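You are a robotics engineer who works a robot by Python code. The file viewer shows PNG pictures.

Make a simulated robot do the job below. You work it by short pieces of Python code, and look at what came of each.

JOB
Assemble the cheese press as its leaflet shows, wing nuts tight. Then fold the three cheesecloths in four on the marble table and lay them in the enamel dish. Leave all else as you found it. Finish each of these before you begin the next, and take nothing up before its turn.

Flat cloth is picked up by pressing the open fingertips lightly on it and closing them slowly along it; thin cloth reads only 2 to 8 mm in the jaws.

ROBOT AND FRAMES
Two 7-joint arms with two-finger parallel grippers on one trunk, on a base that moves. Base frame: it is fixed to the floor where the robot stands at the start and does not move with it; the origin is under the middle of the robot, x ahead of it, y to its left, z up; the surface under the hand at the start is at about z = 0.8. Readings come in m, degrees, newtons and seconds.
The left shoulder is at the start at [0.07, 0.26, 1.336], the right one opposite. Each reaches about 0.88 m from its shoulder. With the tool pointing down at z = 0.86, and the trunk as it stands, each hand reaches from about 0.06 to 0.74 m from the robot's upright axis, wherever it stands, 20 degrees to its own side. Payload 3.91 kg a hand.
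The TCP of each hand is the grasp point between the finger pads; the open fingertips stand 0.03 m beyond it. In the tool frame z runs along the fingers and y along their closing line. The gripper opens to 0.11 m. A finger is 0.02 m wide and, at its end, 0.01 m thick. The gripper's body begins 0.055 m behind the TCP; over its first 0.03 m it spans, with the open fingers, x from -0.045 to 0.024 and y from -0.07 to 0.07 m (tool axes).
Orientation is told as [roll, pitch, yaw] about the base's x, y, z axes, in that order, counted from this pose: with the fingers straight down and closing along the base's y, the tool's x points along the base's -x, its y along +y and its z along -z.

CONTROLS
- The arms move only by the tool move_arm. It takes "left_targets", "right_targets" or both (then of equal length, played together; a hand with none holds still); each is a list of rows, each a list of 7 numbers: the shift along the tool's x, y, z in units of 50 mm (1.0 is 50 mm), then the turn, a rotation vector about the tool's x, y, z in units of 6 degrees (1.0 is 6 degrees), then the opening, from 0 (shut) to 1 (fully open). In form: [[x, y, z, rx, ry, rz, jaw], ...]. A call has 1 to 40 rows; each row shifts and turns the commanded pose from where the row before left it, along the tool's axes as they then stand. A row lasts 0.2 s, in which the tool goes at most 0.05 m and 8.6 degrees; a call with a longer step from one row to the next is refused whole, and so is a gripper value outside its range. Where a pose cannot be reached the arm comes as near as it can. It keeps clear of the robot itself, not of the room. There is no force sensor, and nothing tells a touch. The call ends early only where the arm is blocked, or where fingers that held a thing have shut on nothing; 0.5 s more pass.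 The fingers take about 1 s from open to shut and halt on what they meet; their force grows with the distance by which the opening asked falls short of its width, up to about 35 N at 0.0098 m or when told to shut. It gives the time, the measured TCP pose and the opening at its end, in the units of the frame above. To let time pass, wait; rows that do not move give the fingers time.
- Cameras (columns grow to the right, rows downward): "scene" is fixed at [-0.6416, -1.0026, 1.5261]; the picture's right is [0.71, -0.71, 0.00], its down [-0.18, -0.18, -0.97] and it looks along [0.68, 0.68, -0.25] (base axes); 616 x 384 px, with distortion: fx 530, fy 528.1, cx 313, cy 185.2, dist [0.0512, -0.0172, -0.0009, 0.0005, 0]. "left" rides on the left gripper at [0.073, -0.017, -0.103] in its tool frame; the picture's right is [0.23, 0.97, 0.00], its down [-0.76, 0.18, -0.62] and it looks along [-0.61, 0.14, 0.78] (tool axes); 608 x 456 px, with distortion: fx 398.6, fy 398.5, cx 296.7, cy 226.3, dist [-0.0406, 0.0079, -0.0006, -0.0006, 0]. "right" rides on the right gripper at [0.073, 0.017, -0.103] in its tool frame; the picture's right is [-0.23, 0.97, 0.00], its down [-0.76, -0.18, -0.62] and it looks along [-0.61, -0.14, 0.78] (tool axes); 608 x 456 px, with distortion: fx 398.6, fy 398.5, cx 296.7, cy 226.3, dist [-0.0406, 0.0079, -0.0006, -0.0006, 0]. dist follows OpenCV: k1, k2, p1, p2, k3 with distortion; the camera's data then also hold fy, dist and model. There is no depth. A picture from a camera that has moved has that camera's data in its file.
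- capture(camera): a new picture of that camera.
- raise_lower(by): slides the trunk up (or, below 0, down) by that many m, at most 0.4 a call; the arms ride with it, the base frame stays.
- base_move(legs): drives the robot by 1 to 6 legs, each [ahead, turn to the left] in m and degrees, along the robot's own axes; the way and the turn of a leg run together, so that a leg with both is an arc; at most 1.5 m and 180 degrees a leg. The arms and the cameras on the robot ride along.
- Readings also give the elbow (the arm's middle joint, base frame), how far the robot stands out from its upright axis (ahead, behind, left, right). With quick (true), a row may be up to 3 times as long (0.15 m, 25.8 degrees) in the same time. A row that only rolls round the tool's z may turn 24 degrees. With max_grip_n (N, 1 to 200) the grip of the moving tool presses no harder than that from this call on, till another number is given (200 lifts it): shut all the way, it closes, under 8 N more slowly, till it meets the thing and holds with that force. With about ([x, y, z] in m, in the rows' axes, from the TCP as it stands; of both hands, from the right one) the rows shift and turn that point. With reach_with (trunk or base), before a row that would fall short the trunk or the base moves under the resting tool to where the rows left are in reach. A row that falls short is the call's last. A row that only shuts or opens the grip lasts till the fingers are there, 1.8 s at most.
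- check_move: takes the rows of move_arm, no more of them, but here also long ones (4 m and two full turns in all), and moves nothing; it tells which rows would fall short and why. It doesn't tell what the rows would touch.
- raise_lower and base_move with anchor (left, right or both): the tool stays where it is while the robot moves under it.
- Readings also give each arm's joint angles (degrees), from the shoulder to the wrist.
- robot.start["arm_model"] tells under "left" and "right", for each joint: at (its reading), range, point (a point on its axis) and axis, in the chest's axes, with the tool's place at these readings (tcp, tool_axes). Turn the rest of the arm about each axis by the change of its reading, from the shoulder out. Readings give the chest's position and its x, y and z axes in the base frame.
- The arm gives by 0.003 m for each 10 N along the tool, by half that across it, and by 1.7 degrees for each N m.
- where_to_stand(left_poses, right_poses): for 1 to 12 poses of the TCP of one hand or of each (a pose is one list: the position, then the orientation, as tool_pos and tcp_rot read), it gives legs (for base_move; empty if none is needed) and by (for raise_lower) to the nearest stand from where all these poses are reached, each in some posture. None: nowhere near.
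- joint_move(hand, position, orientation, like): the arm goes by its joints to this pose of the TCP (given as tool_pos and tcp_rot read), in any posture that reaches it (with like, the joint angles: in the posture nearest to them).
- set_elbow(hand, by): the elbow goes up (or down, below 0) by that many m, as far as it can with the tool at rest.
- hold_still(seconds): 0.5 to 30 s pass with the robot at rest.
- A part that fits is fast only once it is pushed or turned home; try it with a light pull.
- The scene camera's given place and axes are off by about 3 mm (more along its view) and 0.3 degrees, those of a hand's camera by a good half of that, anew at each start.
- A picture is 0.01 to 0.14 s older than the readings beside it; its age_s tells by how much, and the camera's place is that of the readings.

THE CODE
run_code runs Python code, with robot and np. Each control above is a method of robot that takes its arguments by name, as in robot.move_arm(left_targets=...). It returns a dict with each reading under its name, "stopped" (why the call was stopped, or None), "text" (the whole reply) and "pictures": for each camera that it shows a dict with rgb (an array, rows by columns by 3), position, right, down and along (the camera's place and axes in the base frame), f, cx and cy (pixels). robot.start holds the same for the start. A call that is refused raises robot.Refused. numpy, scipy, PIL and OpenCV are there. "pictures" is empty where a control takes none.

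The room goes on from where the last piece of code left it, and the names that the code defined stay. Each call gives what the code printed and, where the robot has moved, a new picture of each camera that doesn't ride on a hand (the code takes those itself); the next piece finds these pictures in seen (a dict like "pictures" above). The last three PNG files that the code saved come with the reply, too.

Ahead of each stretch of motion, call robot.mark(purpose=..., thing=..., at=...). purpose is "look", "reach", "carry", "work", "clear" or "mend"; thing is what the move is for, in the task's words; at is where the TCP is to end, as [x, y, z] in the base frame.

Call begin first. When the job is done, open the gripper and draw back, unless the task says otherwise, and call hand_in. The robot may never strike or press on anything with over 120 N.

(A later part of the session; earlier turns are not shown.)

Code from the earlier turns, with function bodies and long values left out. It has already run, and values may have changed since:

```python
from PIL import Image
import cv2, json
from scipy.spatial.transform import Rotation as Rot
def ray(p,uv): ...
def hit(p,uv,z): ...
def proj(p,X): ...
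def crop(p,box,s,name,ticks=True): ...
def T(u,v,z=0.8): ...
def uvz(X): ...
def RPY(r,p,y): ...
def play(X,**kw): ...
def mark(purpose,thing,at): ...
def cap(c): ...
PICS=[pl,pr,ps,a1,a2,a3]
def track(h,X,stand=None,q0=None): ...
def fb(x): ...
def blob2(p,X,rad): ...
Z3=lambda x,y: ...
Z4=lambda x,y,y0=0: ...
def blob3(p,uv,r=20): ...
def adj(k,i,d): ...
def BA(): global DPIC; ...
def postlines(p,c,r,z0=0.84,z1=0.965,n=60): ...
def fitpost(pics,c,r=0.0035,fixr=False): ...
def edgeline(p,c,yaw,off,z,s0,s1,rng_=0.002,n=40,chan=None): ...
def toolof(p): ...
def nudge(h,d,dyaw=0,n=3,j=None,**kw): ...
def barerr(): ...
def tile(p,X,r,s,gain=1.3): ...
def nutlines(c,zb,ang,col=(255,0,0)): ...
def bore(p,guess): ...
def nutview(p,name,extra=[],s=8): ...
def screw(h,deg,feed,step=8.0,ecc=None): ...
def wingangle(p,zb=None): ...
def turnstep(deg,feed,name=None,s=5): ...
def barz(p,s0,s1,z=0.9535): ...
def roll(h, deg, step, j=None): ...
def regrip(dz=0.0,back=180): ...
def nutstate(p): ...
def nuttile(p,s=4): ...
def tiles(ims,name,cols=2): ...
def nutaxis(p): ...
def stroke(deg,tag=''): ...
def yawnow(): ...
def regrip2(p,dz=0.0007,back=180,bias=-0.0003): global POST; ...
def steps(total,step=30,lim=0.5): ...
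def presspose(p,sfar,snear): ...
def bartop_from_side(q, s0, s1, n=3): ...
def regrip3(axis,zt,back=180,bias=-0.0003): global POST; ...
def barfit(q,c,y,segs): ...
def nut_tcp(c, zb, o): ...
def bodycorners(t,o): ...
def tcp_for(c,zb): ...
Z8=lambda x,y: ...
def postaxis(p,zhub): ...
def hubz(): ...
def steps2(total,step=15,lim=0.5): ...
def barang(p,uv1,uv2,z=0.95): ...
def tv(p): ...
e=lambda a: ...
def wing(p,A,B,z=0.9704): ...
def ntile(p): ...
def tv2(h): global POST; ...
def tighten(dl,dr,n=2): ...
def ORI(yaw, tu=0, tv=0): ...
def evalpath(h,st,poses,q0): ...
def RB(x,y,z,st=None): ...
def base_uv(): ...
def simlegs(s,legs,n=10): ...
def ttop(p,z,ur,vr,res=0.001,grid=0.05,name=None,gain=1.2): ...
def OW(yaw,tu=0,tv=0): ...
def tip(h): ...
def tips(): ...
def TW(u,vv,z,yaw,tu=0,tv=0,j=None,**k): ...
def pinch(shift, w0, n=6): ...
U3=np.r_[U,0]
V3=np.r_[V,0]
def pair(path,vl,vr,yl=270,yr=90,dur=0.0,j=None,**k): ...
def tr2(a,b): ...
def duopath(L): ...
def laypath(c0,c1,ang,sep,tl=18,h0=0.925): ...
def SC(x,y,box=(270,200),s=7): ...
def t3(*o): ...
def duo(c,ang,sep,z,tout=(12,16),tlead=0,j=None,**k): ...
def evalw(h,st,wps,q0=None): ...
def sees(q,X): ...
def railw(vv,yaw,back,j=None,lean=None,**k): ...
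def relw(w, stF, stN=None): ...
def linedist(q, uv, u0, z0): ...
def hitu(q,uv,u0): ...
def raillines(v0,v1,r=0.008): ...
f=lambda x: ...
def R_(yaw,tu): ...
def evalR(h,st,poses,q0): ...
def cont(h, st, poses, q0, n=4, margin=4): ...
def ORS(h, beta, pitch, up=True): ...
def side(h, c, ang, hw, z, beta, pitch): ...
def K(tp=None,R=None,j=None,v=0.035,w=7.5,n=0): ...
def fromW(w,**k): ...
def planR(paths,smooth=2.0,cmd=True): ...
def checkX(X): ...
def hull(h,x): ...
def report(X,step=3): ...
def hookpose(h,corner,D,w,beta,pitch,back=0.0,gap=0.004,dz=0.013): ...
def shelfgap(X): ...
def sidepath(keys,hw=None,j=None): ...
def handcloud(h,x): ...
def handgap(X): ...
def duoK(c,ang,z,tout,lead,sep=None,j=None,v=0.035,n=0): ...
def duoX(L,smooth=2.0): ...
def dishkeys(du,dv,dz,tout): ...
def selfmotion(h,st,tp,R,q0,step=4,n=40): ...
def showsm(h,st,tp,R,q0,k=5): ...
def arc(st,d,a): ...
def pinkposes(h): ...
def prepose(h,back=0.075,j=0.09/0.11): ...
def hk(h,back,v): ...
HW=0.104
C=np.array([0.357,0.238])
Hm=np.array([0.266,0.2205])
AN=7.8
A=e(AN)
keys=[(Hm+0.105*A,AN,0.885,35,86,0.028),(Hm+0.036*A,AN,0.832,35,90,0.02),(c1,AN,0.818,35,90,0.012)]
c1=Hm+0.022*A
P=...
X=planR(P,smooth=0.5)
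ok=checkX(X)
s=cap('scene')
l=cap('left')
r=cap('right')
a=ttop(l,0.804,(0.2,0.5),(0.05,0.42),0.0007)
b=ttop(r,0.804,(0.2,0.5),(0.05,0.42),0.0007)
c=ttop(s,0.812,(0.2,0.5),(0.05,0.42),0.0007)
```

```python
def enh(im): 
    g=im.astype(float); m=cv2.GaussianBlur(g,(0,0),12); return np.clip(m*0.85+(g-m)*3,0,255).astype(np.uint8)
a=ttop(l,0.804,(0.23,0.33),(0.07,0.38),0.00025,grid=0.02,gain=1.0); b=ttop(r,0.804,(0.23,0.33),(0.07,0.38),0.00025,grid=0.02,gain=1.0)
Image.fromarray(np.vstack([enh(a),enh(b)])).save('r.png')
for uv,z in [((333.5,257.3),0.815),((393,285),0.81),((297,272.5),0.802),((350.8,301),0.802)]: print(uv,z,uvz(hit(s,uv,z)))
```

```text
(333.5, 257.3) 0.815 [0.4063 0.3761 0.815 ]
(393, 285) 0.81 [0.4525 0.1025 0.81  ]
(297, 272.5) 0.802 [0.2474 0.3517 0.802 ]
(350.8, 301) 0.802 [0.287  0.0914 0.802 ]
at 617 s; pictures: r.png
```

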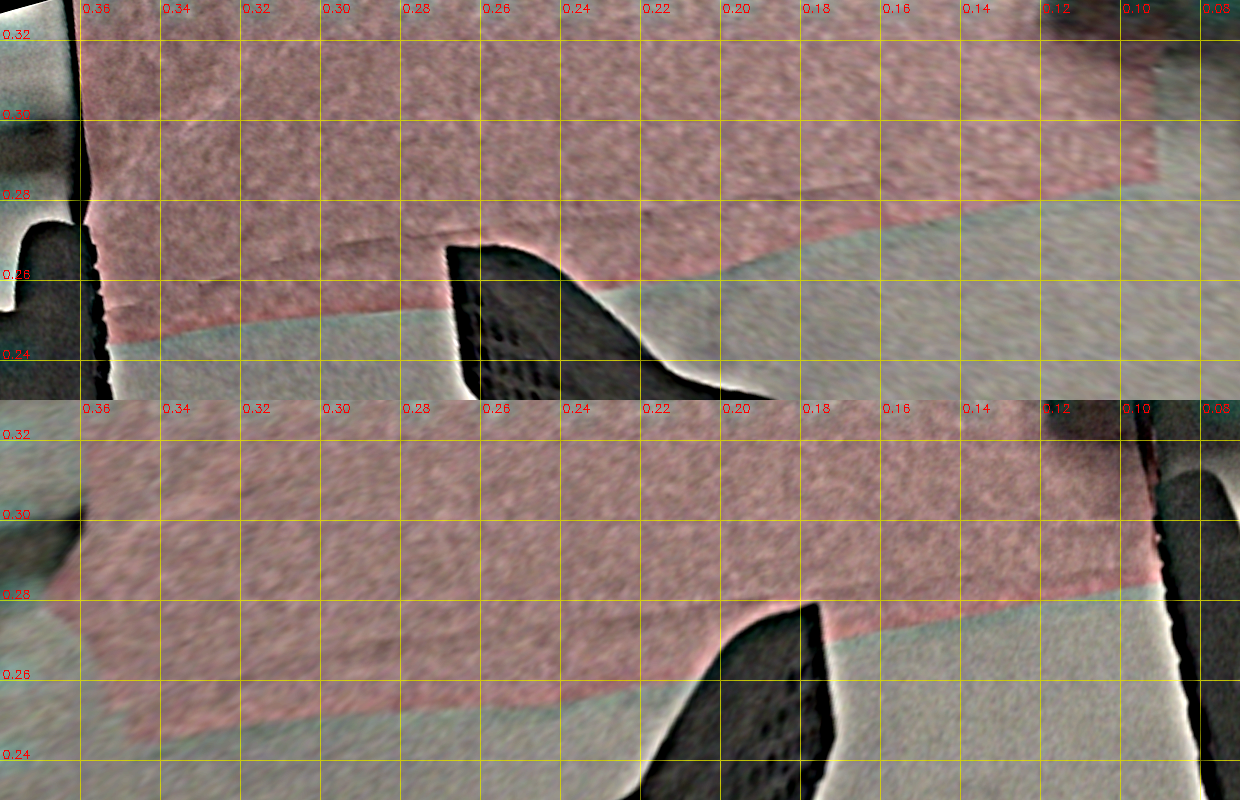

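```python
AN=7.0; A=e(AN); N_=e(AN+90); c2=np.array([0.3436,0.2299]); SEP=0.121
pl=c2+SEP/2*A+0.055*N_; pr=c2-SEP/2*A-0.055*N_
Lm=TW(pl[0],pl[1],0.865,180+AN,-14,-10,j=0.47); Rm=TW(pr[0],pr[1],0.865,180+AN,11,10,j=0.47)
k1=duoK(c2,AN,0.838,(16,12),0,j=0.47,v=0.025); k2=duoK(c2,AN,0.8011,(16,12),0,j=0.47,v=0.010)
X=planR({'left':[fromW(Lm,v=0.035),k1[0],k2[0]],'right':[fromW(Rm,v=0.035),k1[1],k2[1]]},smooth=2.0)
ok=checkX(X); report(X,2); g=handgap(X); print(g)
if ok and g.min()>0.015:
    mark('reach','pink cheesecloth',T(*c2,0.831)); print(play(X)); tips()
    l=cap('left'); r=cap('right')
    Image.fromarray(np.hstack([l['rgb'],r['rgb']])).save('l.png')
```

```text
12 rows: every row is in reach
left hand u 0.234 0.549 v 0.165 0.479 z min 0.798 | elbow u max 0.31 v 0.4 0.7 ik 0.0
right hand u 0.208 0.449 v -0.028 0.293 z min 0.799 | elbow u max 0.37 v -0.26 0.06 ik 0.0
[0.211 0.198 0.161 0.103 0.075 0.07  0.04  0.042 0.043 0.043 0.043 0.043
 0.043]
True
tips L [0.4033 0.2369 0.8051] R [0.2842 0.2224 0.8039] w 0.051 0.0517
at 620 s; pictures: scene, l.png
```

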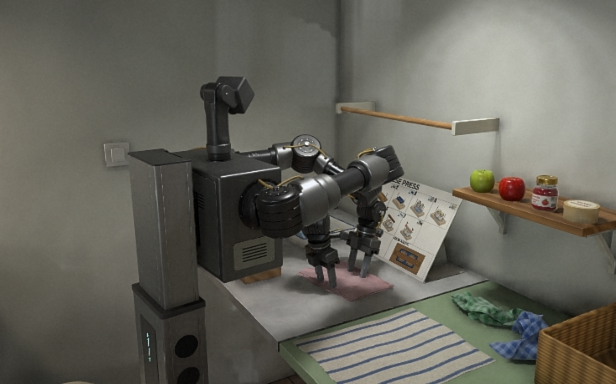

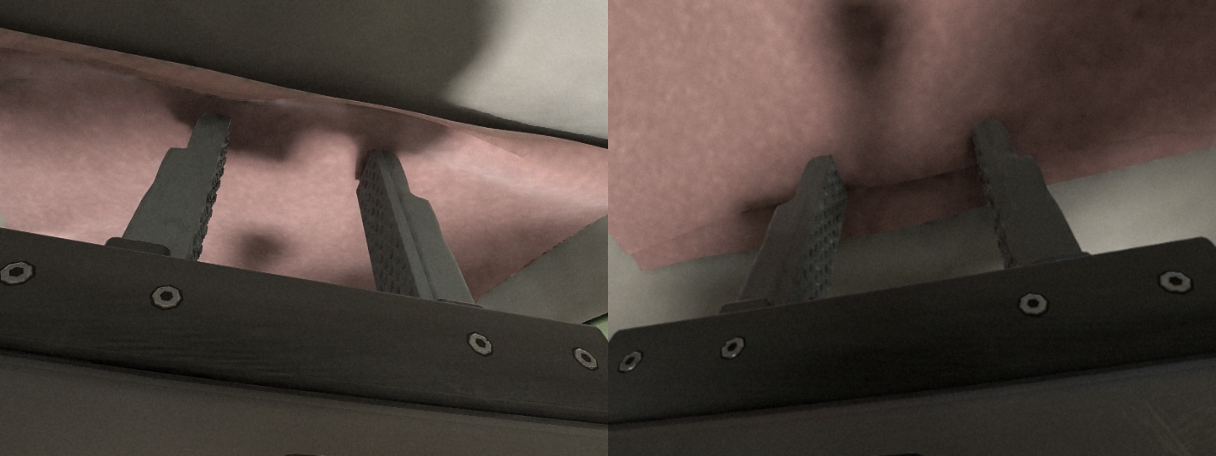

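```python
mark('work','pink cheesecloth',T(*c2,0.831))
print(pinch({'left':[0,0,0],'right':[0,0,0]},0.0517,8)); tips()
l=cap('left'); r=cap('right'); s=cap('scene')
Image.fromarray(np.hstack([l['rgb'],r['rgb']])).save('l.png'); crop(s,(260,220,420,320),6,'s.png')
```

```text
True
tips L [0.4028 0.2367 0.8049] R [0.2833 0.2221 0.804 ] w 0.0031 0.0082
at 629 s; pictures: scene, l.png, s.png
```

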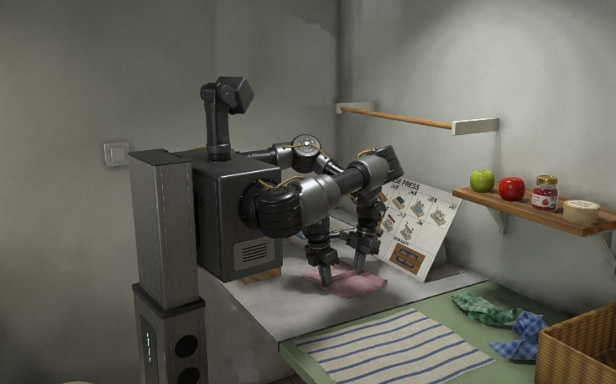

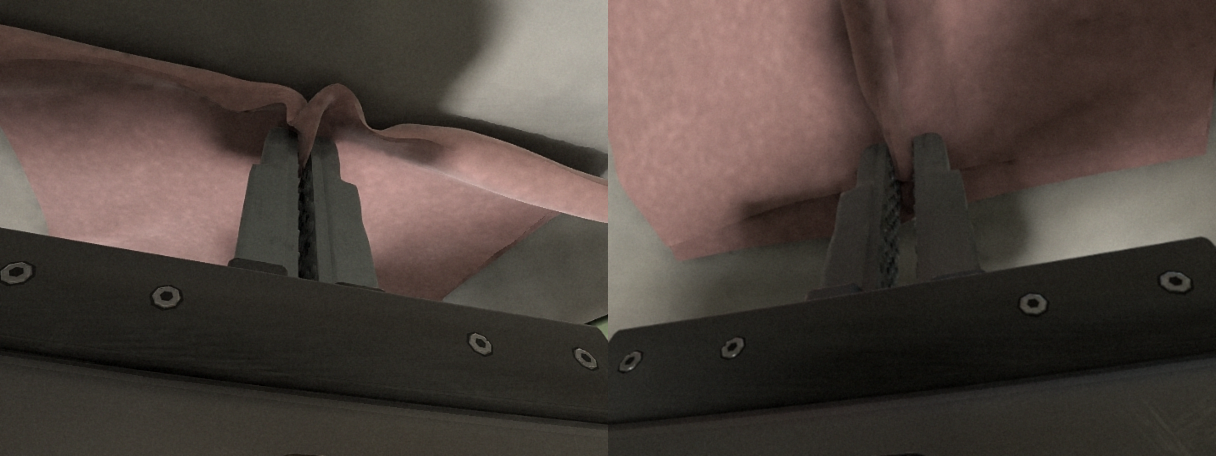

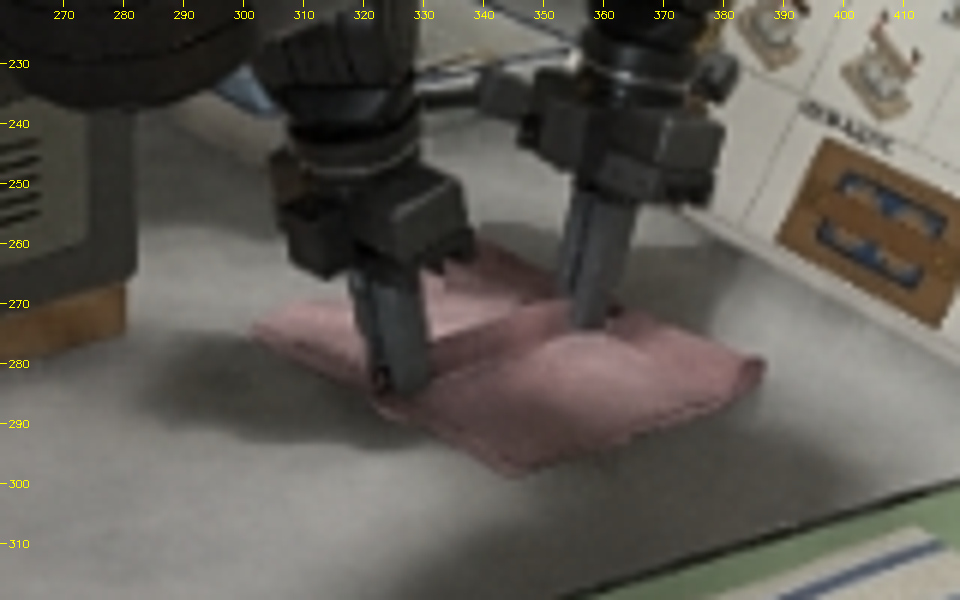

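```python
C=np.array([0.362,0.238])
L1=[duoK(c2,AN,0.87,(15,13),0,v=0.025),duoK(c2+[0.01,0.003],AN+8,0.93,(12,16),-4,v=0.025),duoK(C+[0.06,0.03],65,0.945,(7,21),-30,v=0.03)]
X=duoX(L1); ok=checkX(X); report(X,2); g=handgap(X); print(g.min())
if ok and g.min()>0.015:
    mark('work','pink cheesecloth',T(*(C+[0.06,0.03]),0.97)); print(play(X)); tips()
l=cap('left'); r=cap('right'); s=cap('scene')
Image.fromarray(np.hstack([l['rgb'],r['rgb']])).save('l.png'); crop(s,(280,190,440,310),6,'s.png')
```

```text
15 rows: every row is in reach
left hand u 0.325 0.549 v 0.165 0.48 z min 0.798 | elbow u max 0.31 v 0.4 0.64 ik 0.0
right hand u 0.204 0.407 v 0.129 0.293 z min 0.799 | elbow u max 0.36 v 0.03 0.07 ik 0.0
0.035
True
tips L [0.447  0.3223 0.9448] R [0.3969 0.2131 0.9454] w 0.0031 0.0082
at 633 s; pictures: scene, l.png, s.png
```

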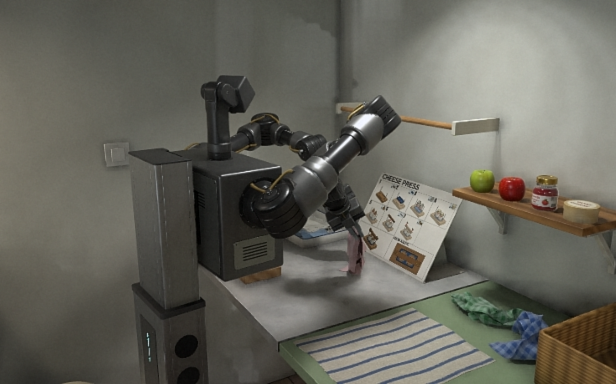

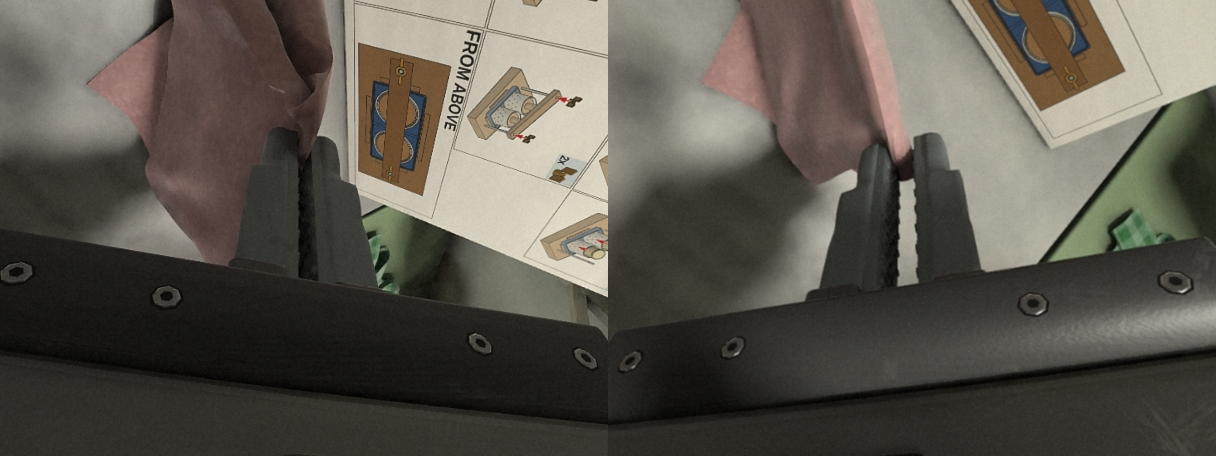

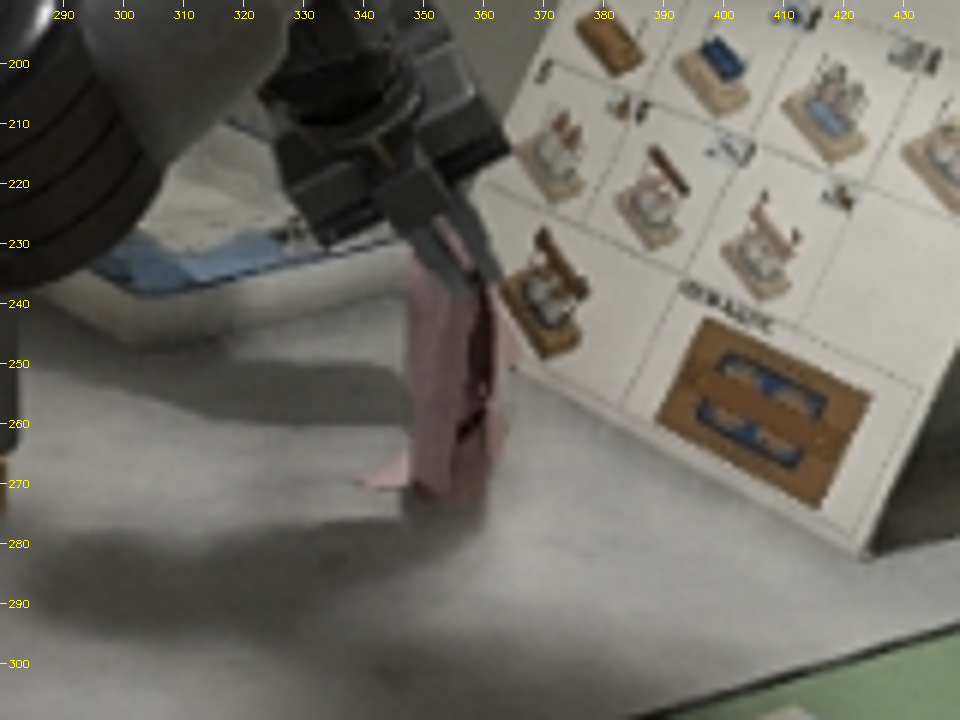

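```python
def zoom(p,box,sc,g=1.5):
    x0,y0,x1,y1=box; return np.clip(np.array(Image.fromarray(p['rgb'][y0:y1,x0:x1]).resize(((x1-x0)*sc,(y1-y0)*sc),Image.BICUBIC))*float(g),0,255).astype(np.uint8)
Image.fromarray(zoom(l,(60,0,380,290),4)).save('l.png'); Image.fromarray(zoom(r,(70,0,390,240),4)).save('r.png')
crop(s,(325,215,385,285),14,'s.png')
print(t3((l,(87,84)),(r,(95,84)))); print(uvz(hit(s,(338.5,270),0.802)), uvz(hit(l,(87,84),0.802)), uvz(hit(r,(95,84),0.802)))
```

```text
(array([0.3762, 0.2991, 0.8007]), [0.0005, 0.0005])
[0.378  0.2997 0.802 ] [0.3769 0.2997 0.802 ] [0.3757 0.299  0.802 ]
at 633 s; pictures: l.png, r.png, s.png
```

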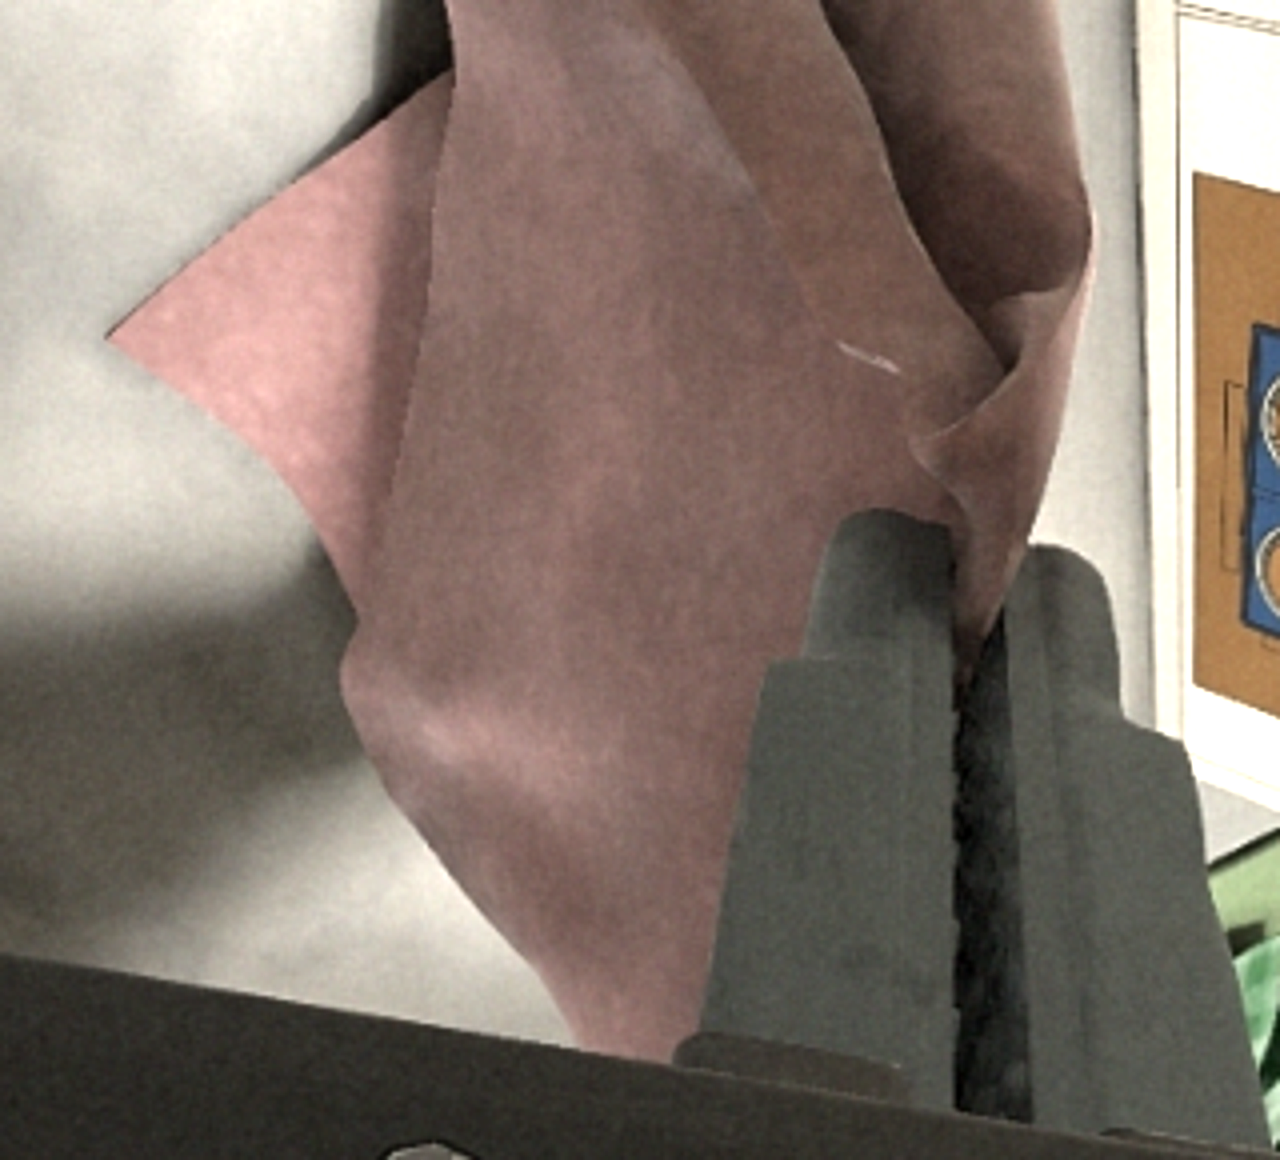

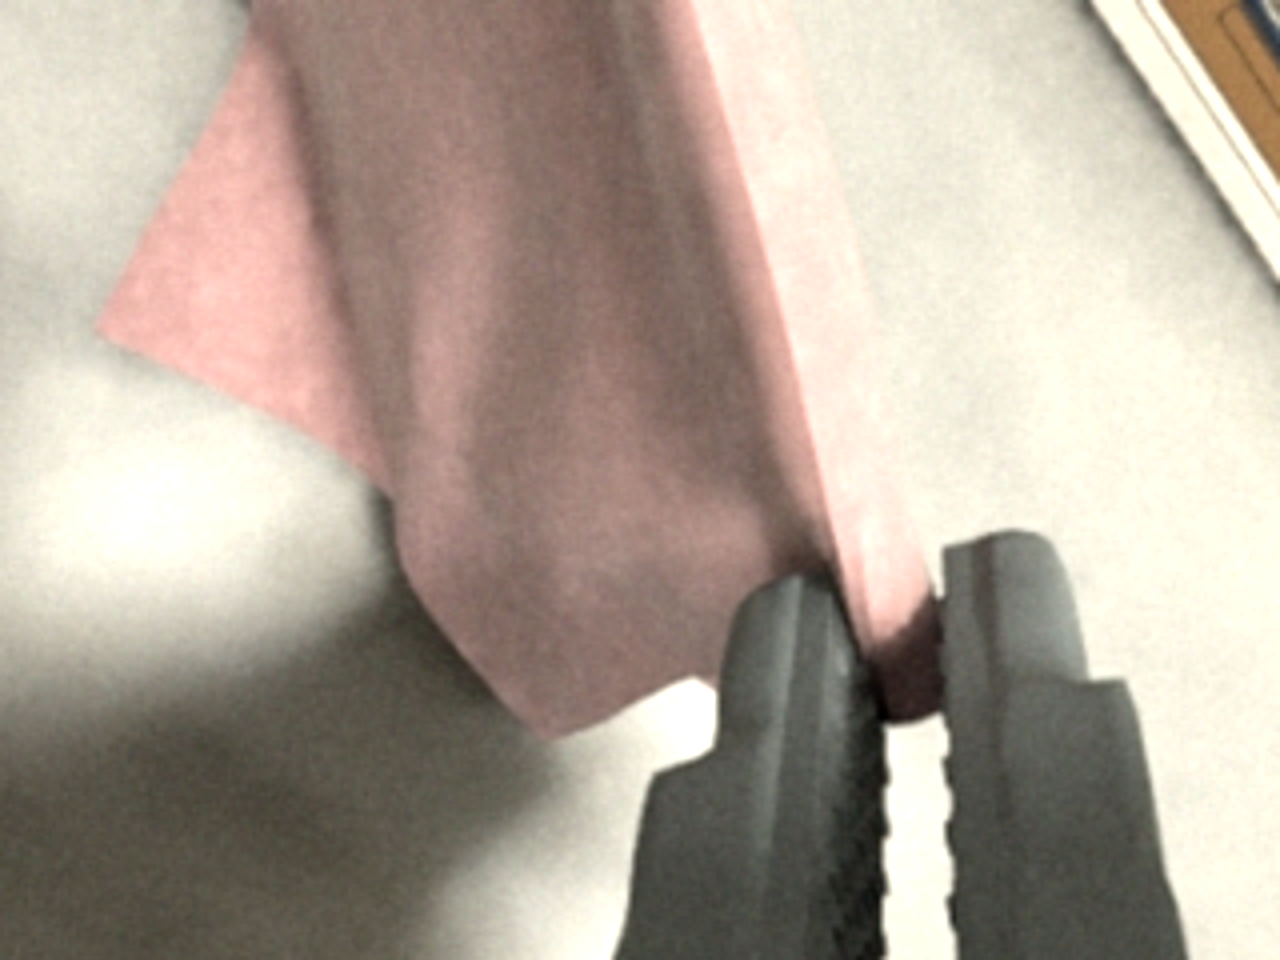

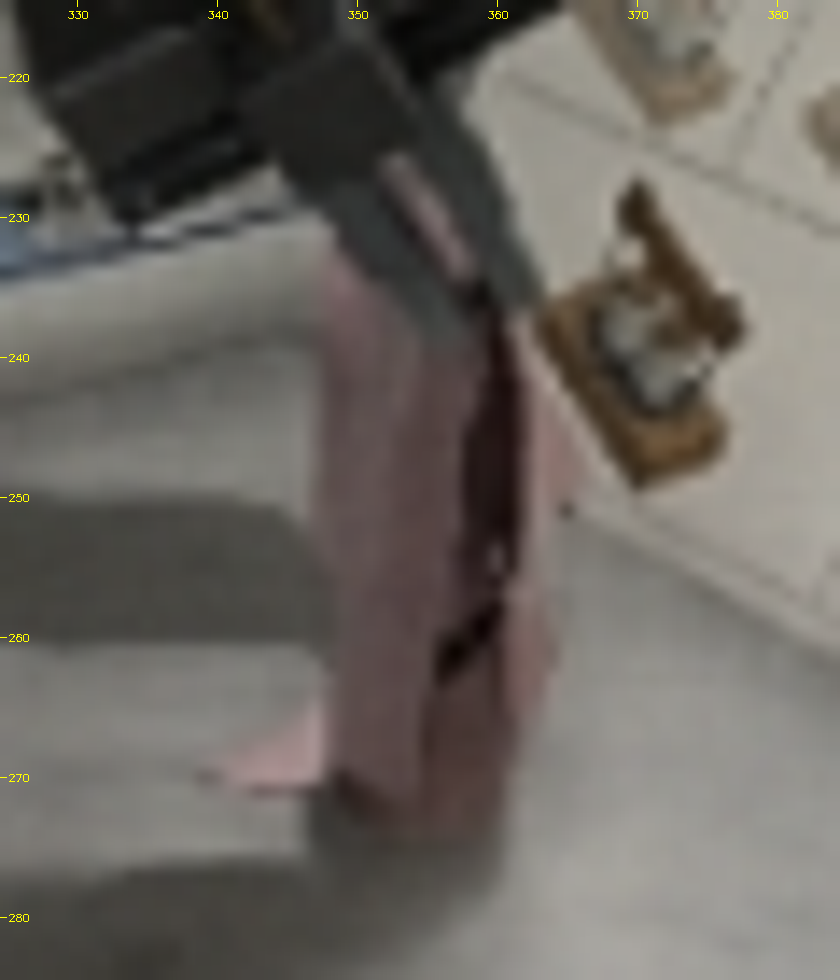

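```python
def duoT(c,z,ang,phi,tout,lead,sep=0.121,j=(None,None),v=0.03,w=7.0,n=0,offR=(0,0)):
    d=np.cos(np.radians(ang))*U3+np.sin(np.radians(ang))*V3; nn=np.cross([0,0,1.],d); ln=np.cos(np.radians(phi))*d+np.sin(np.radians(phi))*np.array([0,0,1.])
    dn=np.cross(nn,ln)  # in the cloth's plane, away from the crease
    R0=RPY(*OW(180+ang,0,0)); c3=T(c[0],c[1],z); out=[]
    for i,(sg,a) in enumerate(((1,phi-tout[0]),(-1,phi+tout[1]))):
        R=Rot.from_rotvec(ln*np.radians(lead)).as_matrix()@Rot.from_rotvec(-nn*np.radians(a)).as_matrix()@R0
        tp=c3+sg*sep/2*ln
        if i==1: tp=tp+offR[0]*ln+offR[1]*R[:,2]
        out.append(dict(tp=tp,R=R,j=j[i],v=v,w=w,n=n))
    return out
k0=duoT((0.422,0.268),0.945,65,0,(7,21),-30); kk=duoK(C+[0.06,0.03],65,0.945,(7,21),-30)
print([np.degrees(Rot.from_matrix(a['R']@b['R'].T).magnitude()).round(1) for a,b in zip(k0,kk)],[ (a['tp']-b['tp']).round(4) for a,b in zip(k0,kk)])
for c,z,ang,phi,to,lead in [((0.41,0.30),1.0,65,62,(32,-4),-15),((0.41,0.33),1.0,65,62,(32,-4),-20),((0.42,0.30),1.0,45,62,(32,-4),-10),((0.43,0.30),1.0,25,62,(32,-4),0)]:
    X=duoX([duoT(((0.422+c[0])/2,(0.268+c[1])/2),0.985,(65+ang)/2,phi/2,(19.5,8.5),(lead-30)/2),duoT(c,z,ang,phi,to,lead)]); print(c,ang); checkX(X); report(X,2); print(handgap(X).min())
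    for h in X:
        t=track(h,X[h])[-1]; print('  ',h,t[0].round(0),[uvz(p).round(2) for p in t[2]][3:])
```

```text
[np.float64(1.8), np.float64(5.4)] [array([0., 0., 0.]), array([0., 0., 0.])]
(0.41, 0.3) 65
9 rows: every row is in reach
left hand u 0.3 0.48 v 0.212 0.48 z min 0.939 | elbow u max 0.28 v 0.45 0.64 ik 0.0
right hand u 0.261 0.409 v 0.121 0.293 z min 0.937 | elbow u max 0.37 v -0.11 0.04 ik 0.0
0.026
   left [ 130.   -8. -110.   99.  -83.   13.   56.] [array([0.24, 0.44, 1.38]), array([0.29, 0.23, 1.3 ]), array([0.33, 0.25, 1.24]), array([0.36, 0.27, 1.19])]
   right [  94.   26. -105.  134.  -39.  -58.  -55.] [array([ 0.37, -0.12,  1.17]), array([0.3 , 0.09, 1.12]), array([0.27, 0.14, 1.06]), array([0.3 , 0.17, 1.03])]
(0.41, 0.33) 65
9 rows: every row is in reach
left hand u 0.296 0.48 v 0.245 0.48 z min 0.939 | elbow u max 0.28 v 0.5 0.64 ik 0.0
right hand u 0.259 0.408 v 0.13 0.316 z min 0.936 | elbow u max 0.37 v -0.01 0.04 ik 0.0
0.026
   left [ 128.   -1. -108.  107.  -83.    7.   56.] [array([0.24, 0.49, 1.38]), array([0.28, 0.27, 1.3 ]), array([0.32, 0.29, 1.24]), array([0.35, 0.31, 1.19])]
   right [ 104.    9. -114.  132.  -53.  -63.  -24.] [array([ 0.37, -0.02,  1.23]), array([0.27, 0.17, 1.13]), array([0.26, 0.18, 1.06]), array([0.29, 0.21, 1.03])]
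(0.42, 0.3) 45
9 rows: every row is in reach
left hand u 0.317 0.483 v 0.212 0.48 z min 0.939 | elbow u max 0.28 v 0.47 0.64 ik 0.0
right hand u 0.255 0.41 v 0.128 0.305 z min 0.937 | elbow u max 0.34 v 0.03 0.07 ik 0.0
0.026
   left [ 127.   -4. -108.  100.  -81.    8.   40.] [array([0.25, 0.47, 1.38]), array([0.3 , 0.25, 1.3 ]), array([0.34, 0.27, 1.24]), array([0.37, 0.28, 1.2 ])]
   right [ 115.   -7. -125.  134.  -72.  -61.   25.] [array([0.34, 0.08, 1.3 ]), array([0.22, 0.2 , 1.13]), array([0.24, 0.18, 1.06]), array([0.28, 0.2 , 1.03])]
(0.43, 0.3) 25
11 rows: every row is in reach
left hand u 0.325 0.498 v 0.208 0.48 z min 0.939 | elbow u max 0.28 v 0.47 0.64 ik 0.0
right hand u 0.254 0.413 v 0.13 0.326 z min 0.937 | elbow u max 0.33 v 0.04 0.14 ik 0.0
0.026
   left [ 127.   -5. -110.   96.  -78.    8.   25.] [array([0.25, 0.46, 1.38]), array([0.31, 0.25, 1.31]), array([0.36, 0.27, 1.24]), array([0.38, 0.28, 1.2 ])]
   right [ 118.  -17. -127.  131.  -79.  -52.   50.] [array([0.3 , 0.14, 1.31]), array([0.2 , 0.24, 1.12]), array([0.24, 0.21, 1.06]), array([0.28, 0.23, 1.03])]
at 633 s; pictures: scene
```

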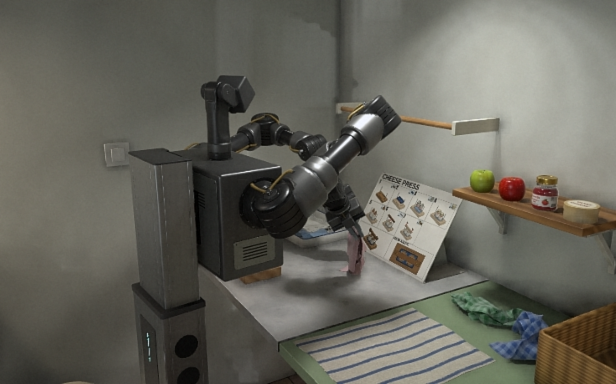

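```python
cT=(0.41,0.33); zT=1.0; PH=62; toT=(30,0); ldT=-18
X=duoX([duoT((0.416,0.295),0.985,65,28,(18,10),-24),duoT(cT,zT,65,PH,toT,ldT)]); ok=checkX(X); g=handgap(X); print(g.min())
if ok:
    mark('mend','pink cheesecloth',T(*cT,1.03)); print(play(X)); tips()
l=cap('left'); r=cap('right'); s=cap('scene')
Image.fromarray(np.hstack([zoom(l,(40,0,420,300),2),zoom(r,(40,0,420,300),2)])).save('l.png'); crop(s,(290,170,410,290),8,'s.png')
```

```text
9 rows: every row is in reach
0.032
True
tips L [0.4216 0.3562 1.0534] R [0.3987 0.304  0.9469] w 0.0031 0.0082
at 636 s; pictures: scene, l.png, s.png
```

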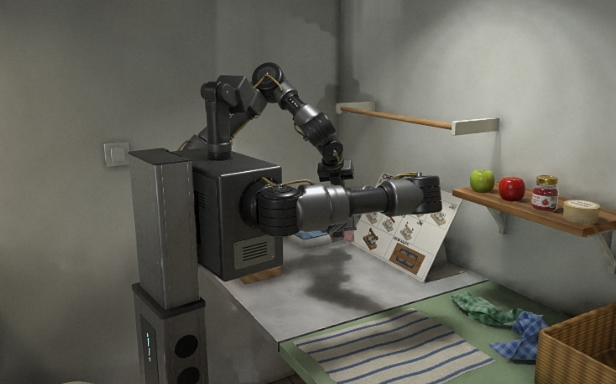

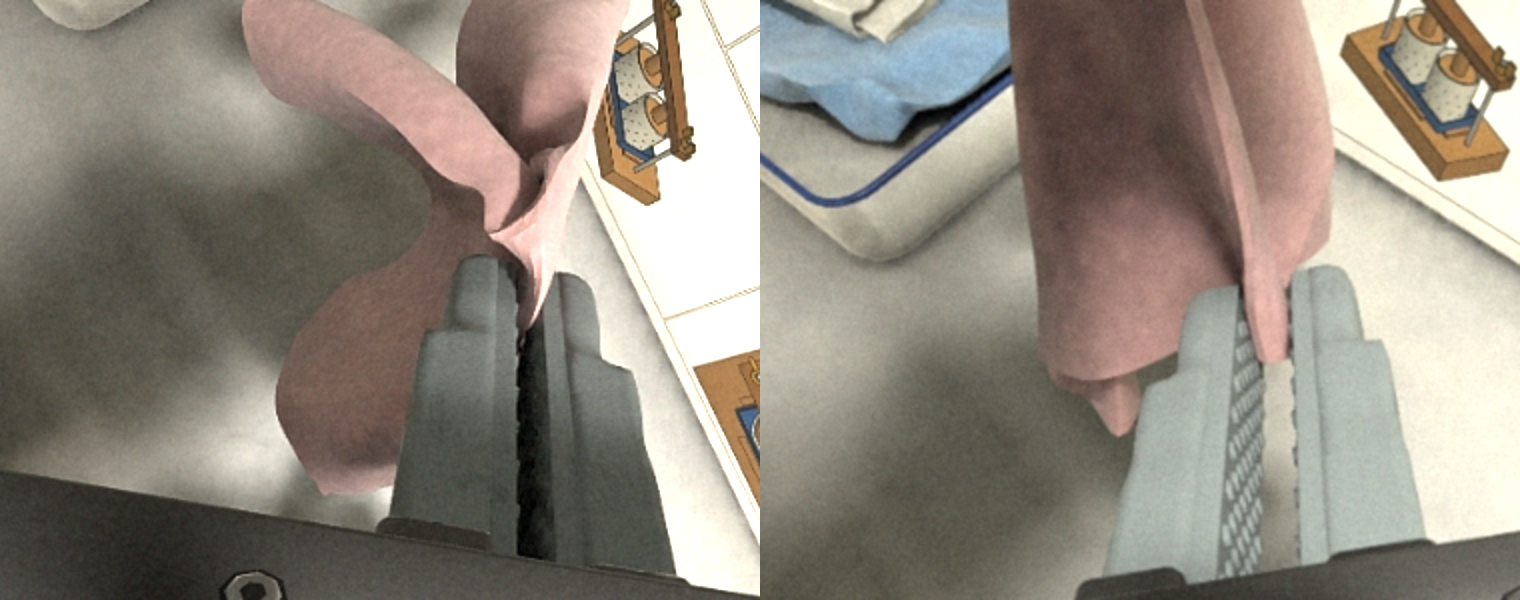

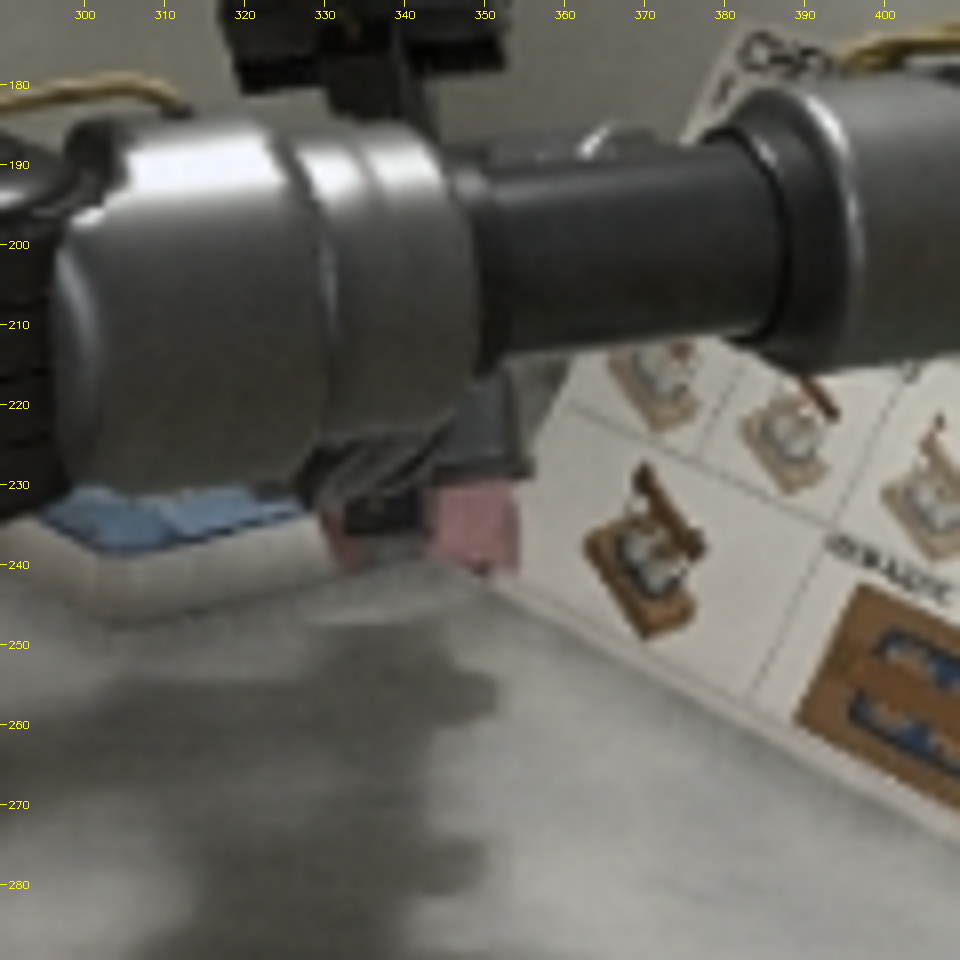

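```python
Image.fromarray(zoom(l,(150,120,310,280),6,1.8)).save('l.png'); Image.fromarray(zoom(r,(150,80,350,240),6,1.5)).save('r.png')
print(t3((l,(202,246)),(r,(220,217))))
def epi(p,uv,q,name,box,sc,rng=(0.08,0.35)):
    o=np.array(p['position']); d=ray(p,uv); d=d/np.linalg.norm(d); P=np.array([o+t*d for t in np.arange(rng[0],rng[1],0.01)]); return P,proj(q,P)
for uv in [(220,217),(183,183),(181,172)]:
    P,uvs=epi(r,uv,l,None,None,None,(0.16,0.30)); print(uv,[(uvz(a).round(3).tolist(),b.round(0).tolist()) for a,b in zip(P[::2],uvs[::2])])
```

```text
(array([0.3671, 0.3224, 0.9223]), [0.0001, 0.0001])
(220, 217) [([0.365, 0.316, 0.934], [205.0, 259.0]), ([0.368, 0.325, 0.917], [201.0, 240.0]), ([0.371, 0.335, 0.899], [197.0, 223.0]), ([0.374, 0.344, 0.882], [193.0, 208.0]), ([0.377, 0.354, 0.865], [189.0, 194.0]), ([0.38, 0.363, 0.847], [186.0, 182.0]), ([0.383, 0.373, 0.83], [183.0, 170.0])]
(183, 183) [([0.364, 0.332, 0.944], [190.0, 242.0]), ([0.366, 0.344, 0.928], [184.0, 221.0]), ([0.369, 0.355, 0.912], [179.0, 202.0]), ([0.372, 0.367, 0.896], [174.0, 185.0]), ([0.375, 0.378, 0.88], [170.0, 169.0]), ([0.378, 0.39, 0.864], [165.0, 155.0]), ([0.381, 0.402, 0.848], [162.0, 141.0])]
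(181, 172) [([0.366, 0.335, 0.946], [191.0, 237.0]), ([0.369, 0.347, 0.931], [185.0, 216.0]), ([0.372, 0.359, 0.915], [180.0, 196.0]), ([0.375, 0.371, 0.899], [175.0, 178.0]), ([0.378, 0.382, 0.883], [170.0, 162.0]), ([0.381, 0.394, 0.868], [166.0, 147.0]), ([0.384, 0.406, 0.852], [163.0, 134.0])]
at 636 s; pictures: l.png, r.png
```

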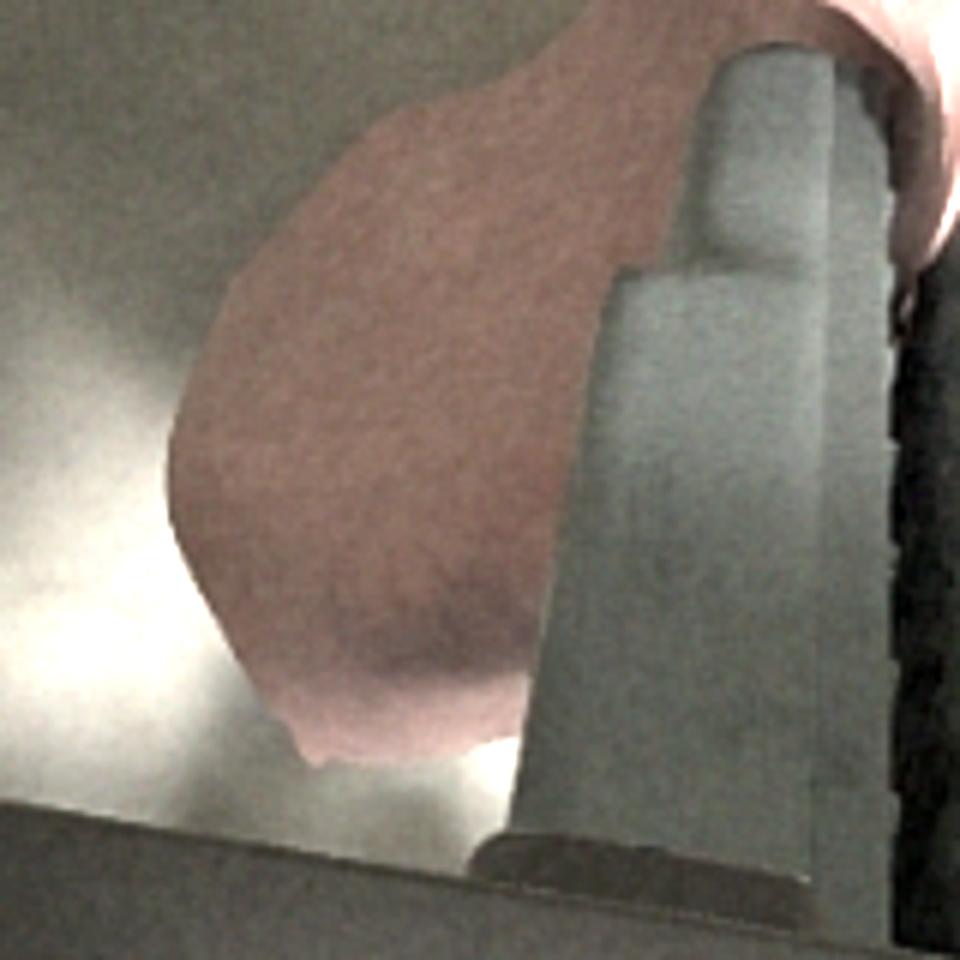

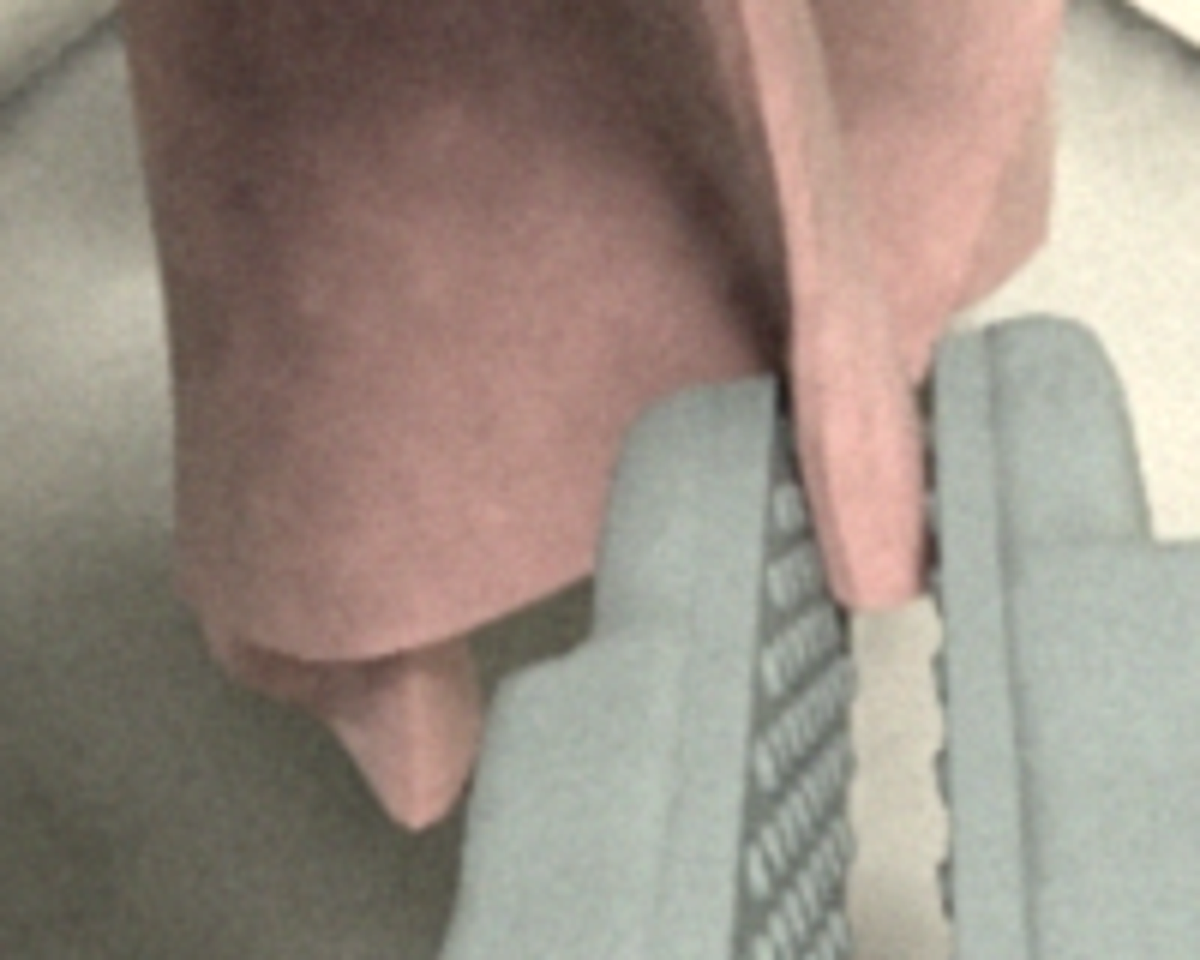

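```python
kL,kR=duoT(cT,zT,65,PH,toT,ldT,j=(0,0.42),n=4)
X=planR({'right':[kR,dict(kR,n=3)]},smooth=1.0); print(play(X)); tips()
l=cap('left'); r=cap('right'); s=cap('scene')
Image.fromarray(np.hstack([zoom(l,(40,0,420,300),2),zoom(r,(90,0,470,300),2)])).save('l.png'); crop(s,(310,200,380,270),10,'s.png')
```

```text
True
tips L [0.4223 0.3555 1.0529] R [0.3988 0.304  0.9472] w 0.0031 0.0466
at 640 s; pictures: scene, l.png, s.png
```

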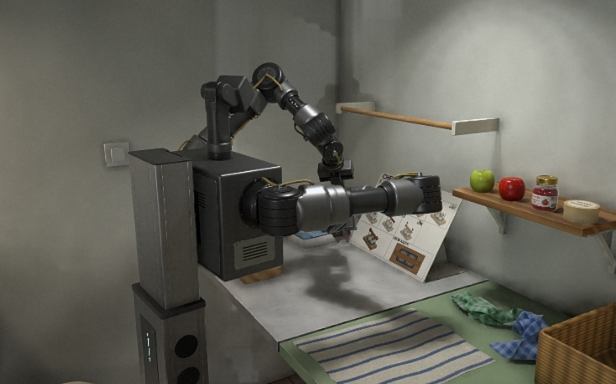

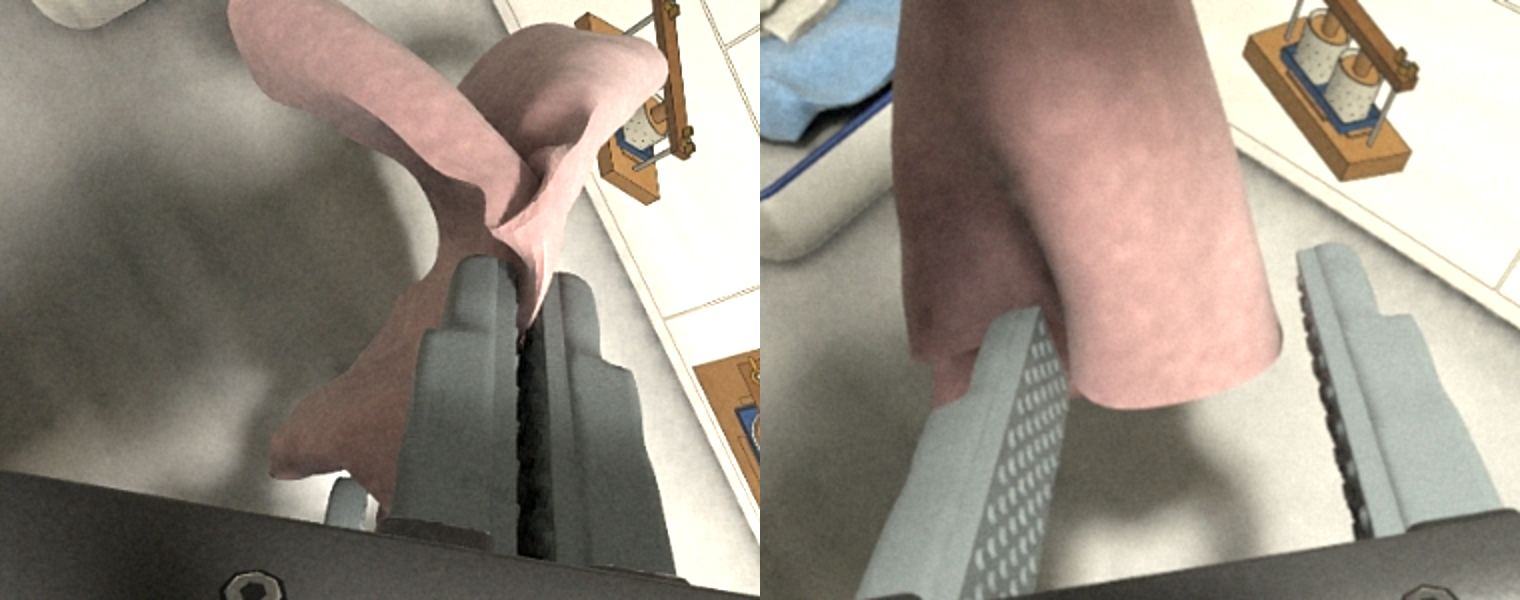

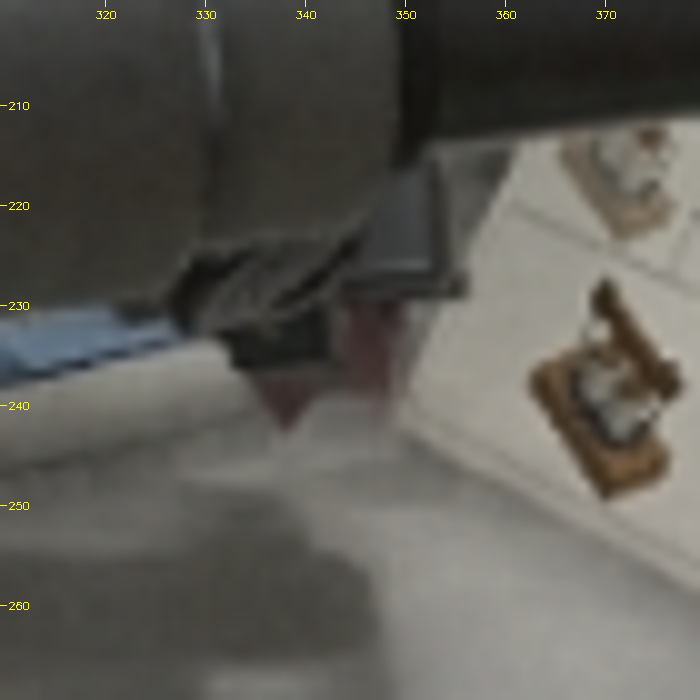

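```python
def intool(h,p,uv,x0):
    P,R=p['tool']; o=R.T@(np.array(p['position'])-P); d=R.T@ray(p,uv); t=(x0-o[0])/d[0]; return o+t*d
for x0 in (-0.004,-0.008,-0.012):
    print(x0,[intool('right',r,uv,x0).round(3).tolist() for uv in [(245,192),(265,203),(295,203),(325,196),(347,183),(351,170)]])
rp=[p for p in PICS if p['cam']=='right'][-2]
print('before',[intool('right',rp,(296,181),x0).round(3).tolist() for x0 in (-0.004,-0.008,-0.012)])
P,R=r['tool']; print('ridge before in tool',R.T@(T(0.3671,0.3224,0.9223)-P))
Image.fromarray(zoom(r,(140,80,400,260),5,1.5)).save('r.png')
```

```text
-0.004 [[-0.004, -0.022, 0.022], [-0.004, -0.014, 0.012], [-0.004, -0.003, 0.009], [-0.004, 0.008, 0.01], [-0.004, 0.016, 0.015], [-0.004, 0.018, 0.023]]
-0.008 [[-0.008, -0.024, 0.029], [-0.008, -0.015, 0.018], [-0.008, -0.004, 0.015], [-0.008, 0.007, 0.015], [-0.008, 0.016, 0.021], [-0.008, 0.018, 0.03]]
-0.012 [[-0.012, -0.026, 0.035], [-0.012, -0.017, 0.024], [-0.012, -0.005, 0.021], [-0.012, 0.007, 0.021], [-0.012, 0.016, 0.027], [-0.012, 0.018, 0.036]]
before [[-0.004, -0.002, 0.023], [-0.008, -0.003, 0.029], [-0.012, -0.004, 0.036]]
ridge before in tool [-0.02043433 -0.03918211  0.03263923]
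at 640 s; pictures: r.png
```

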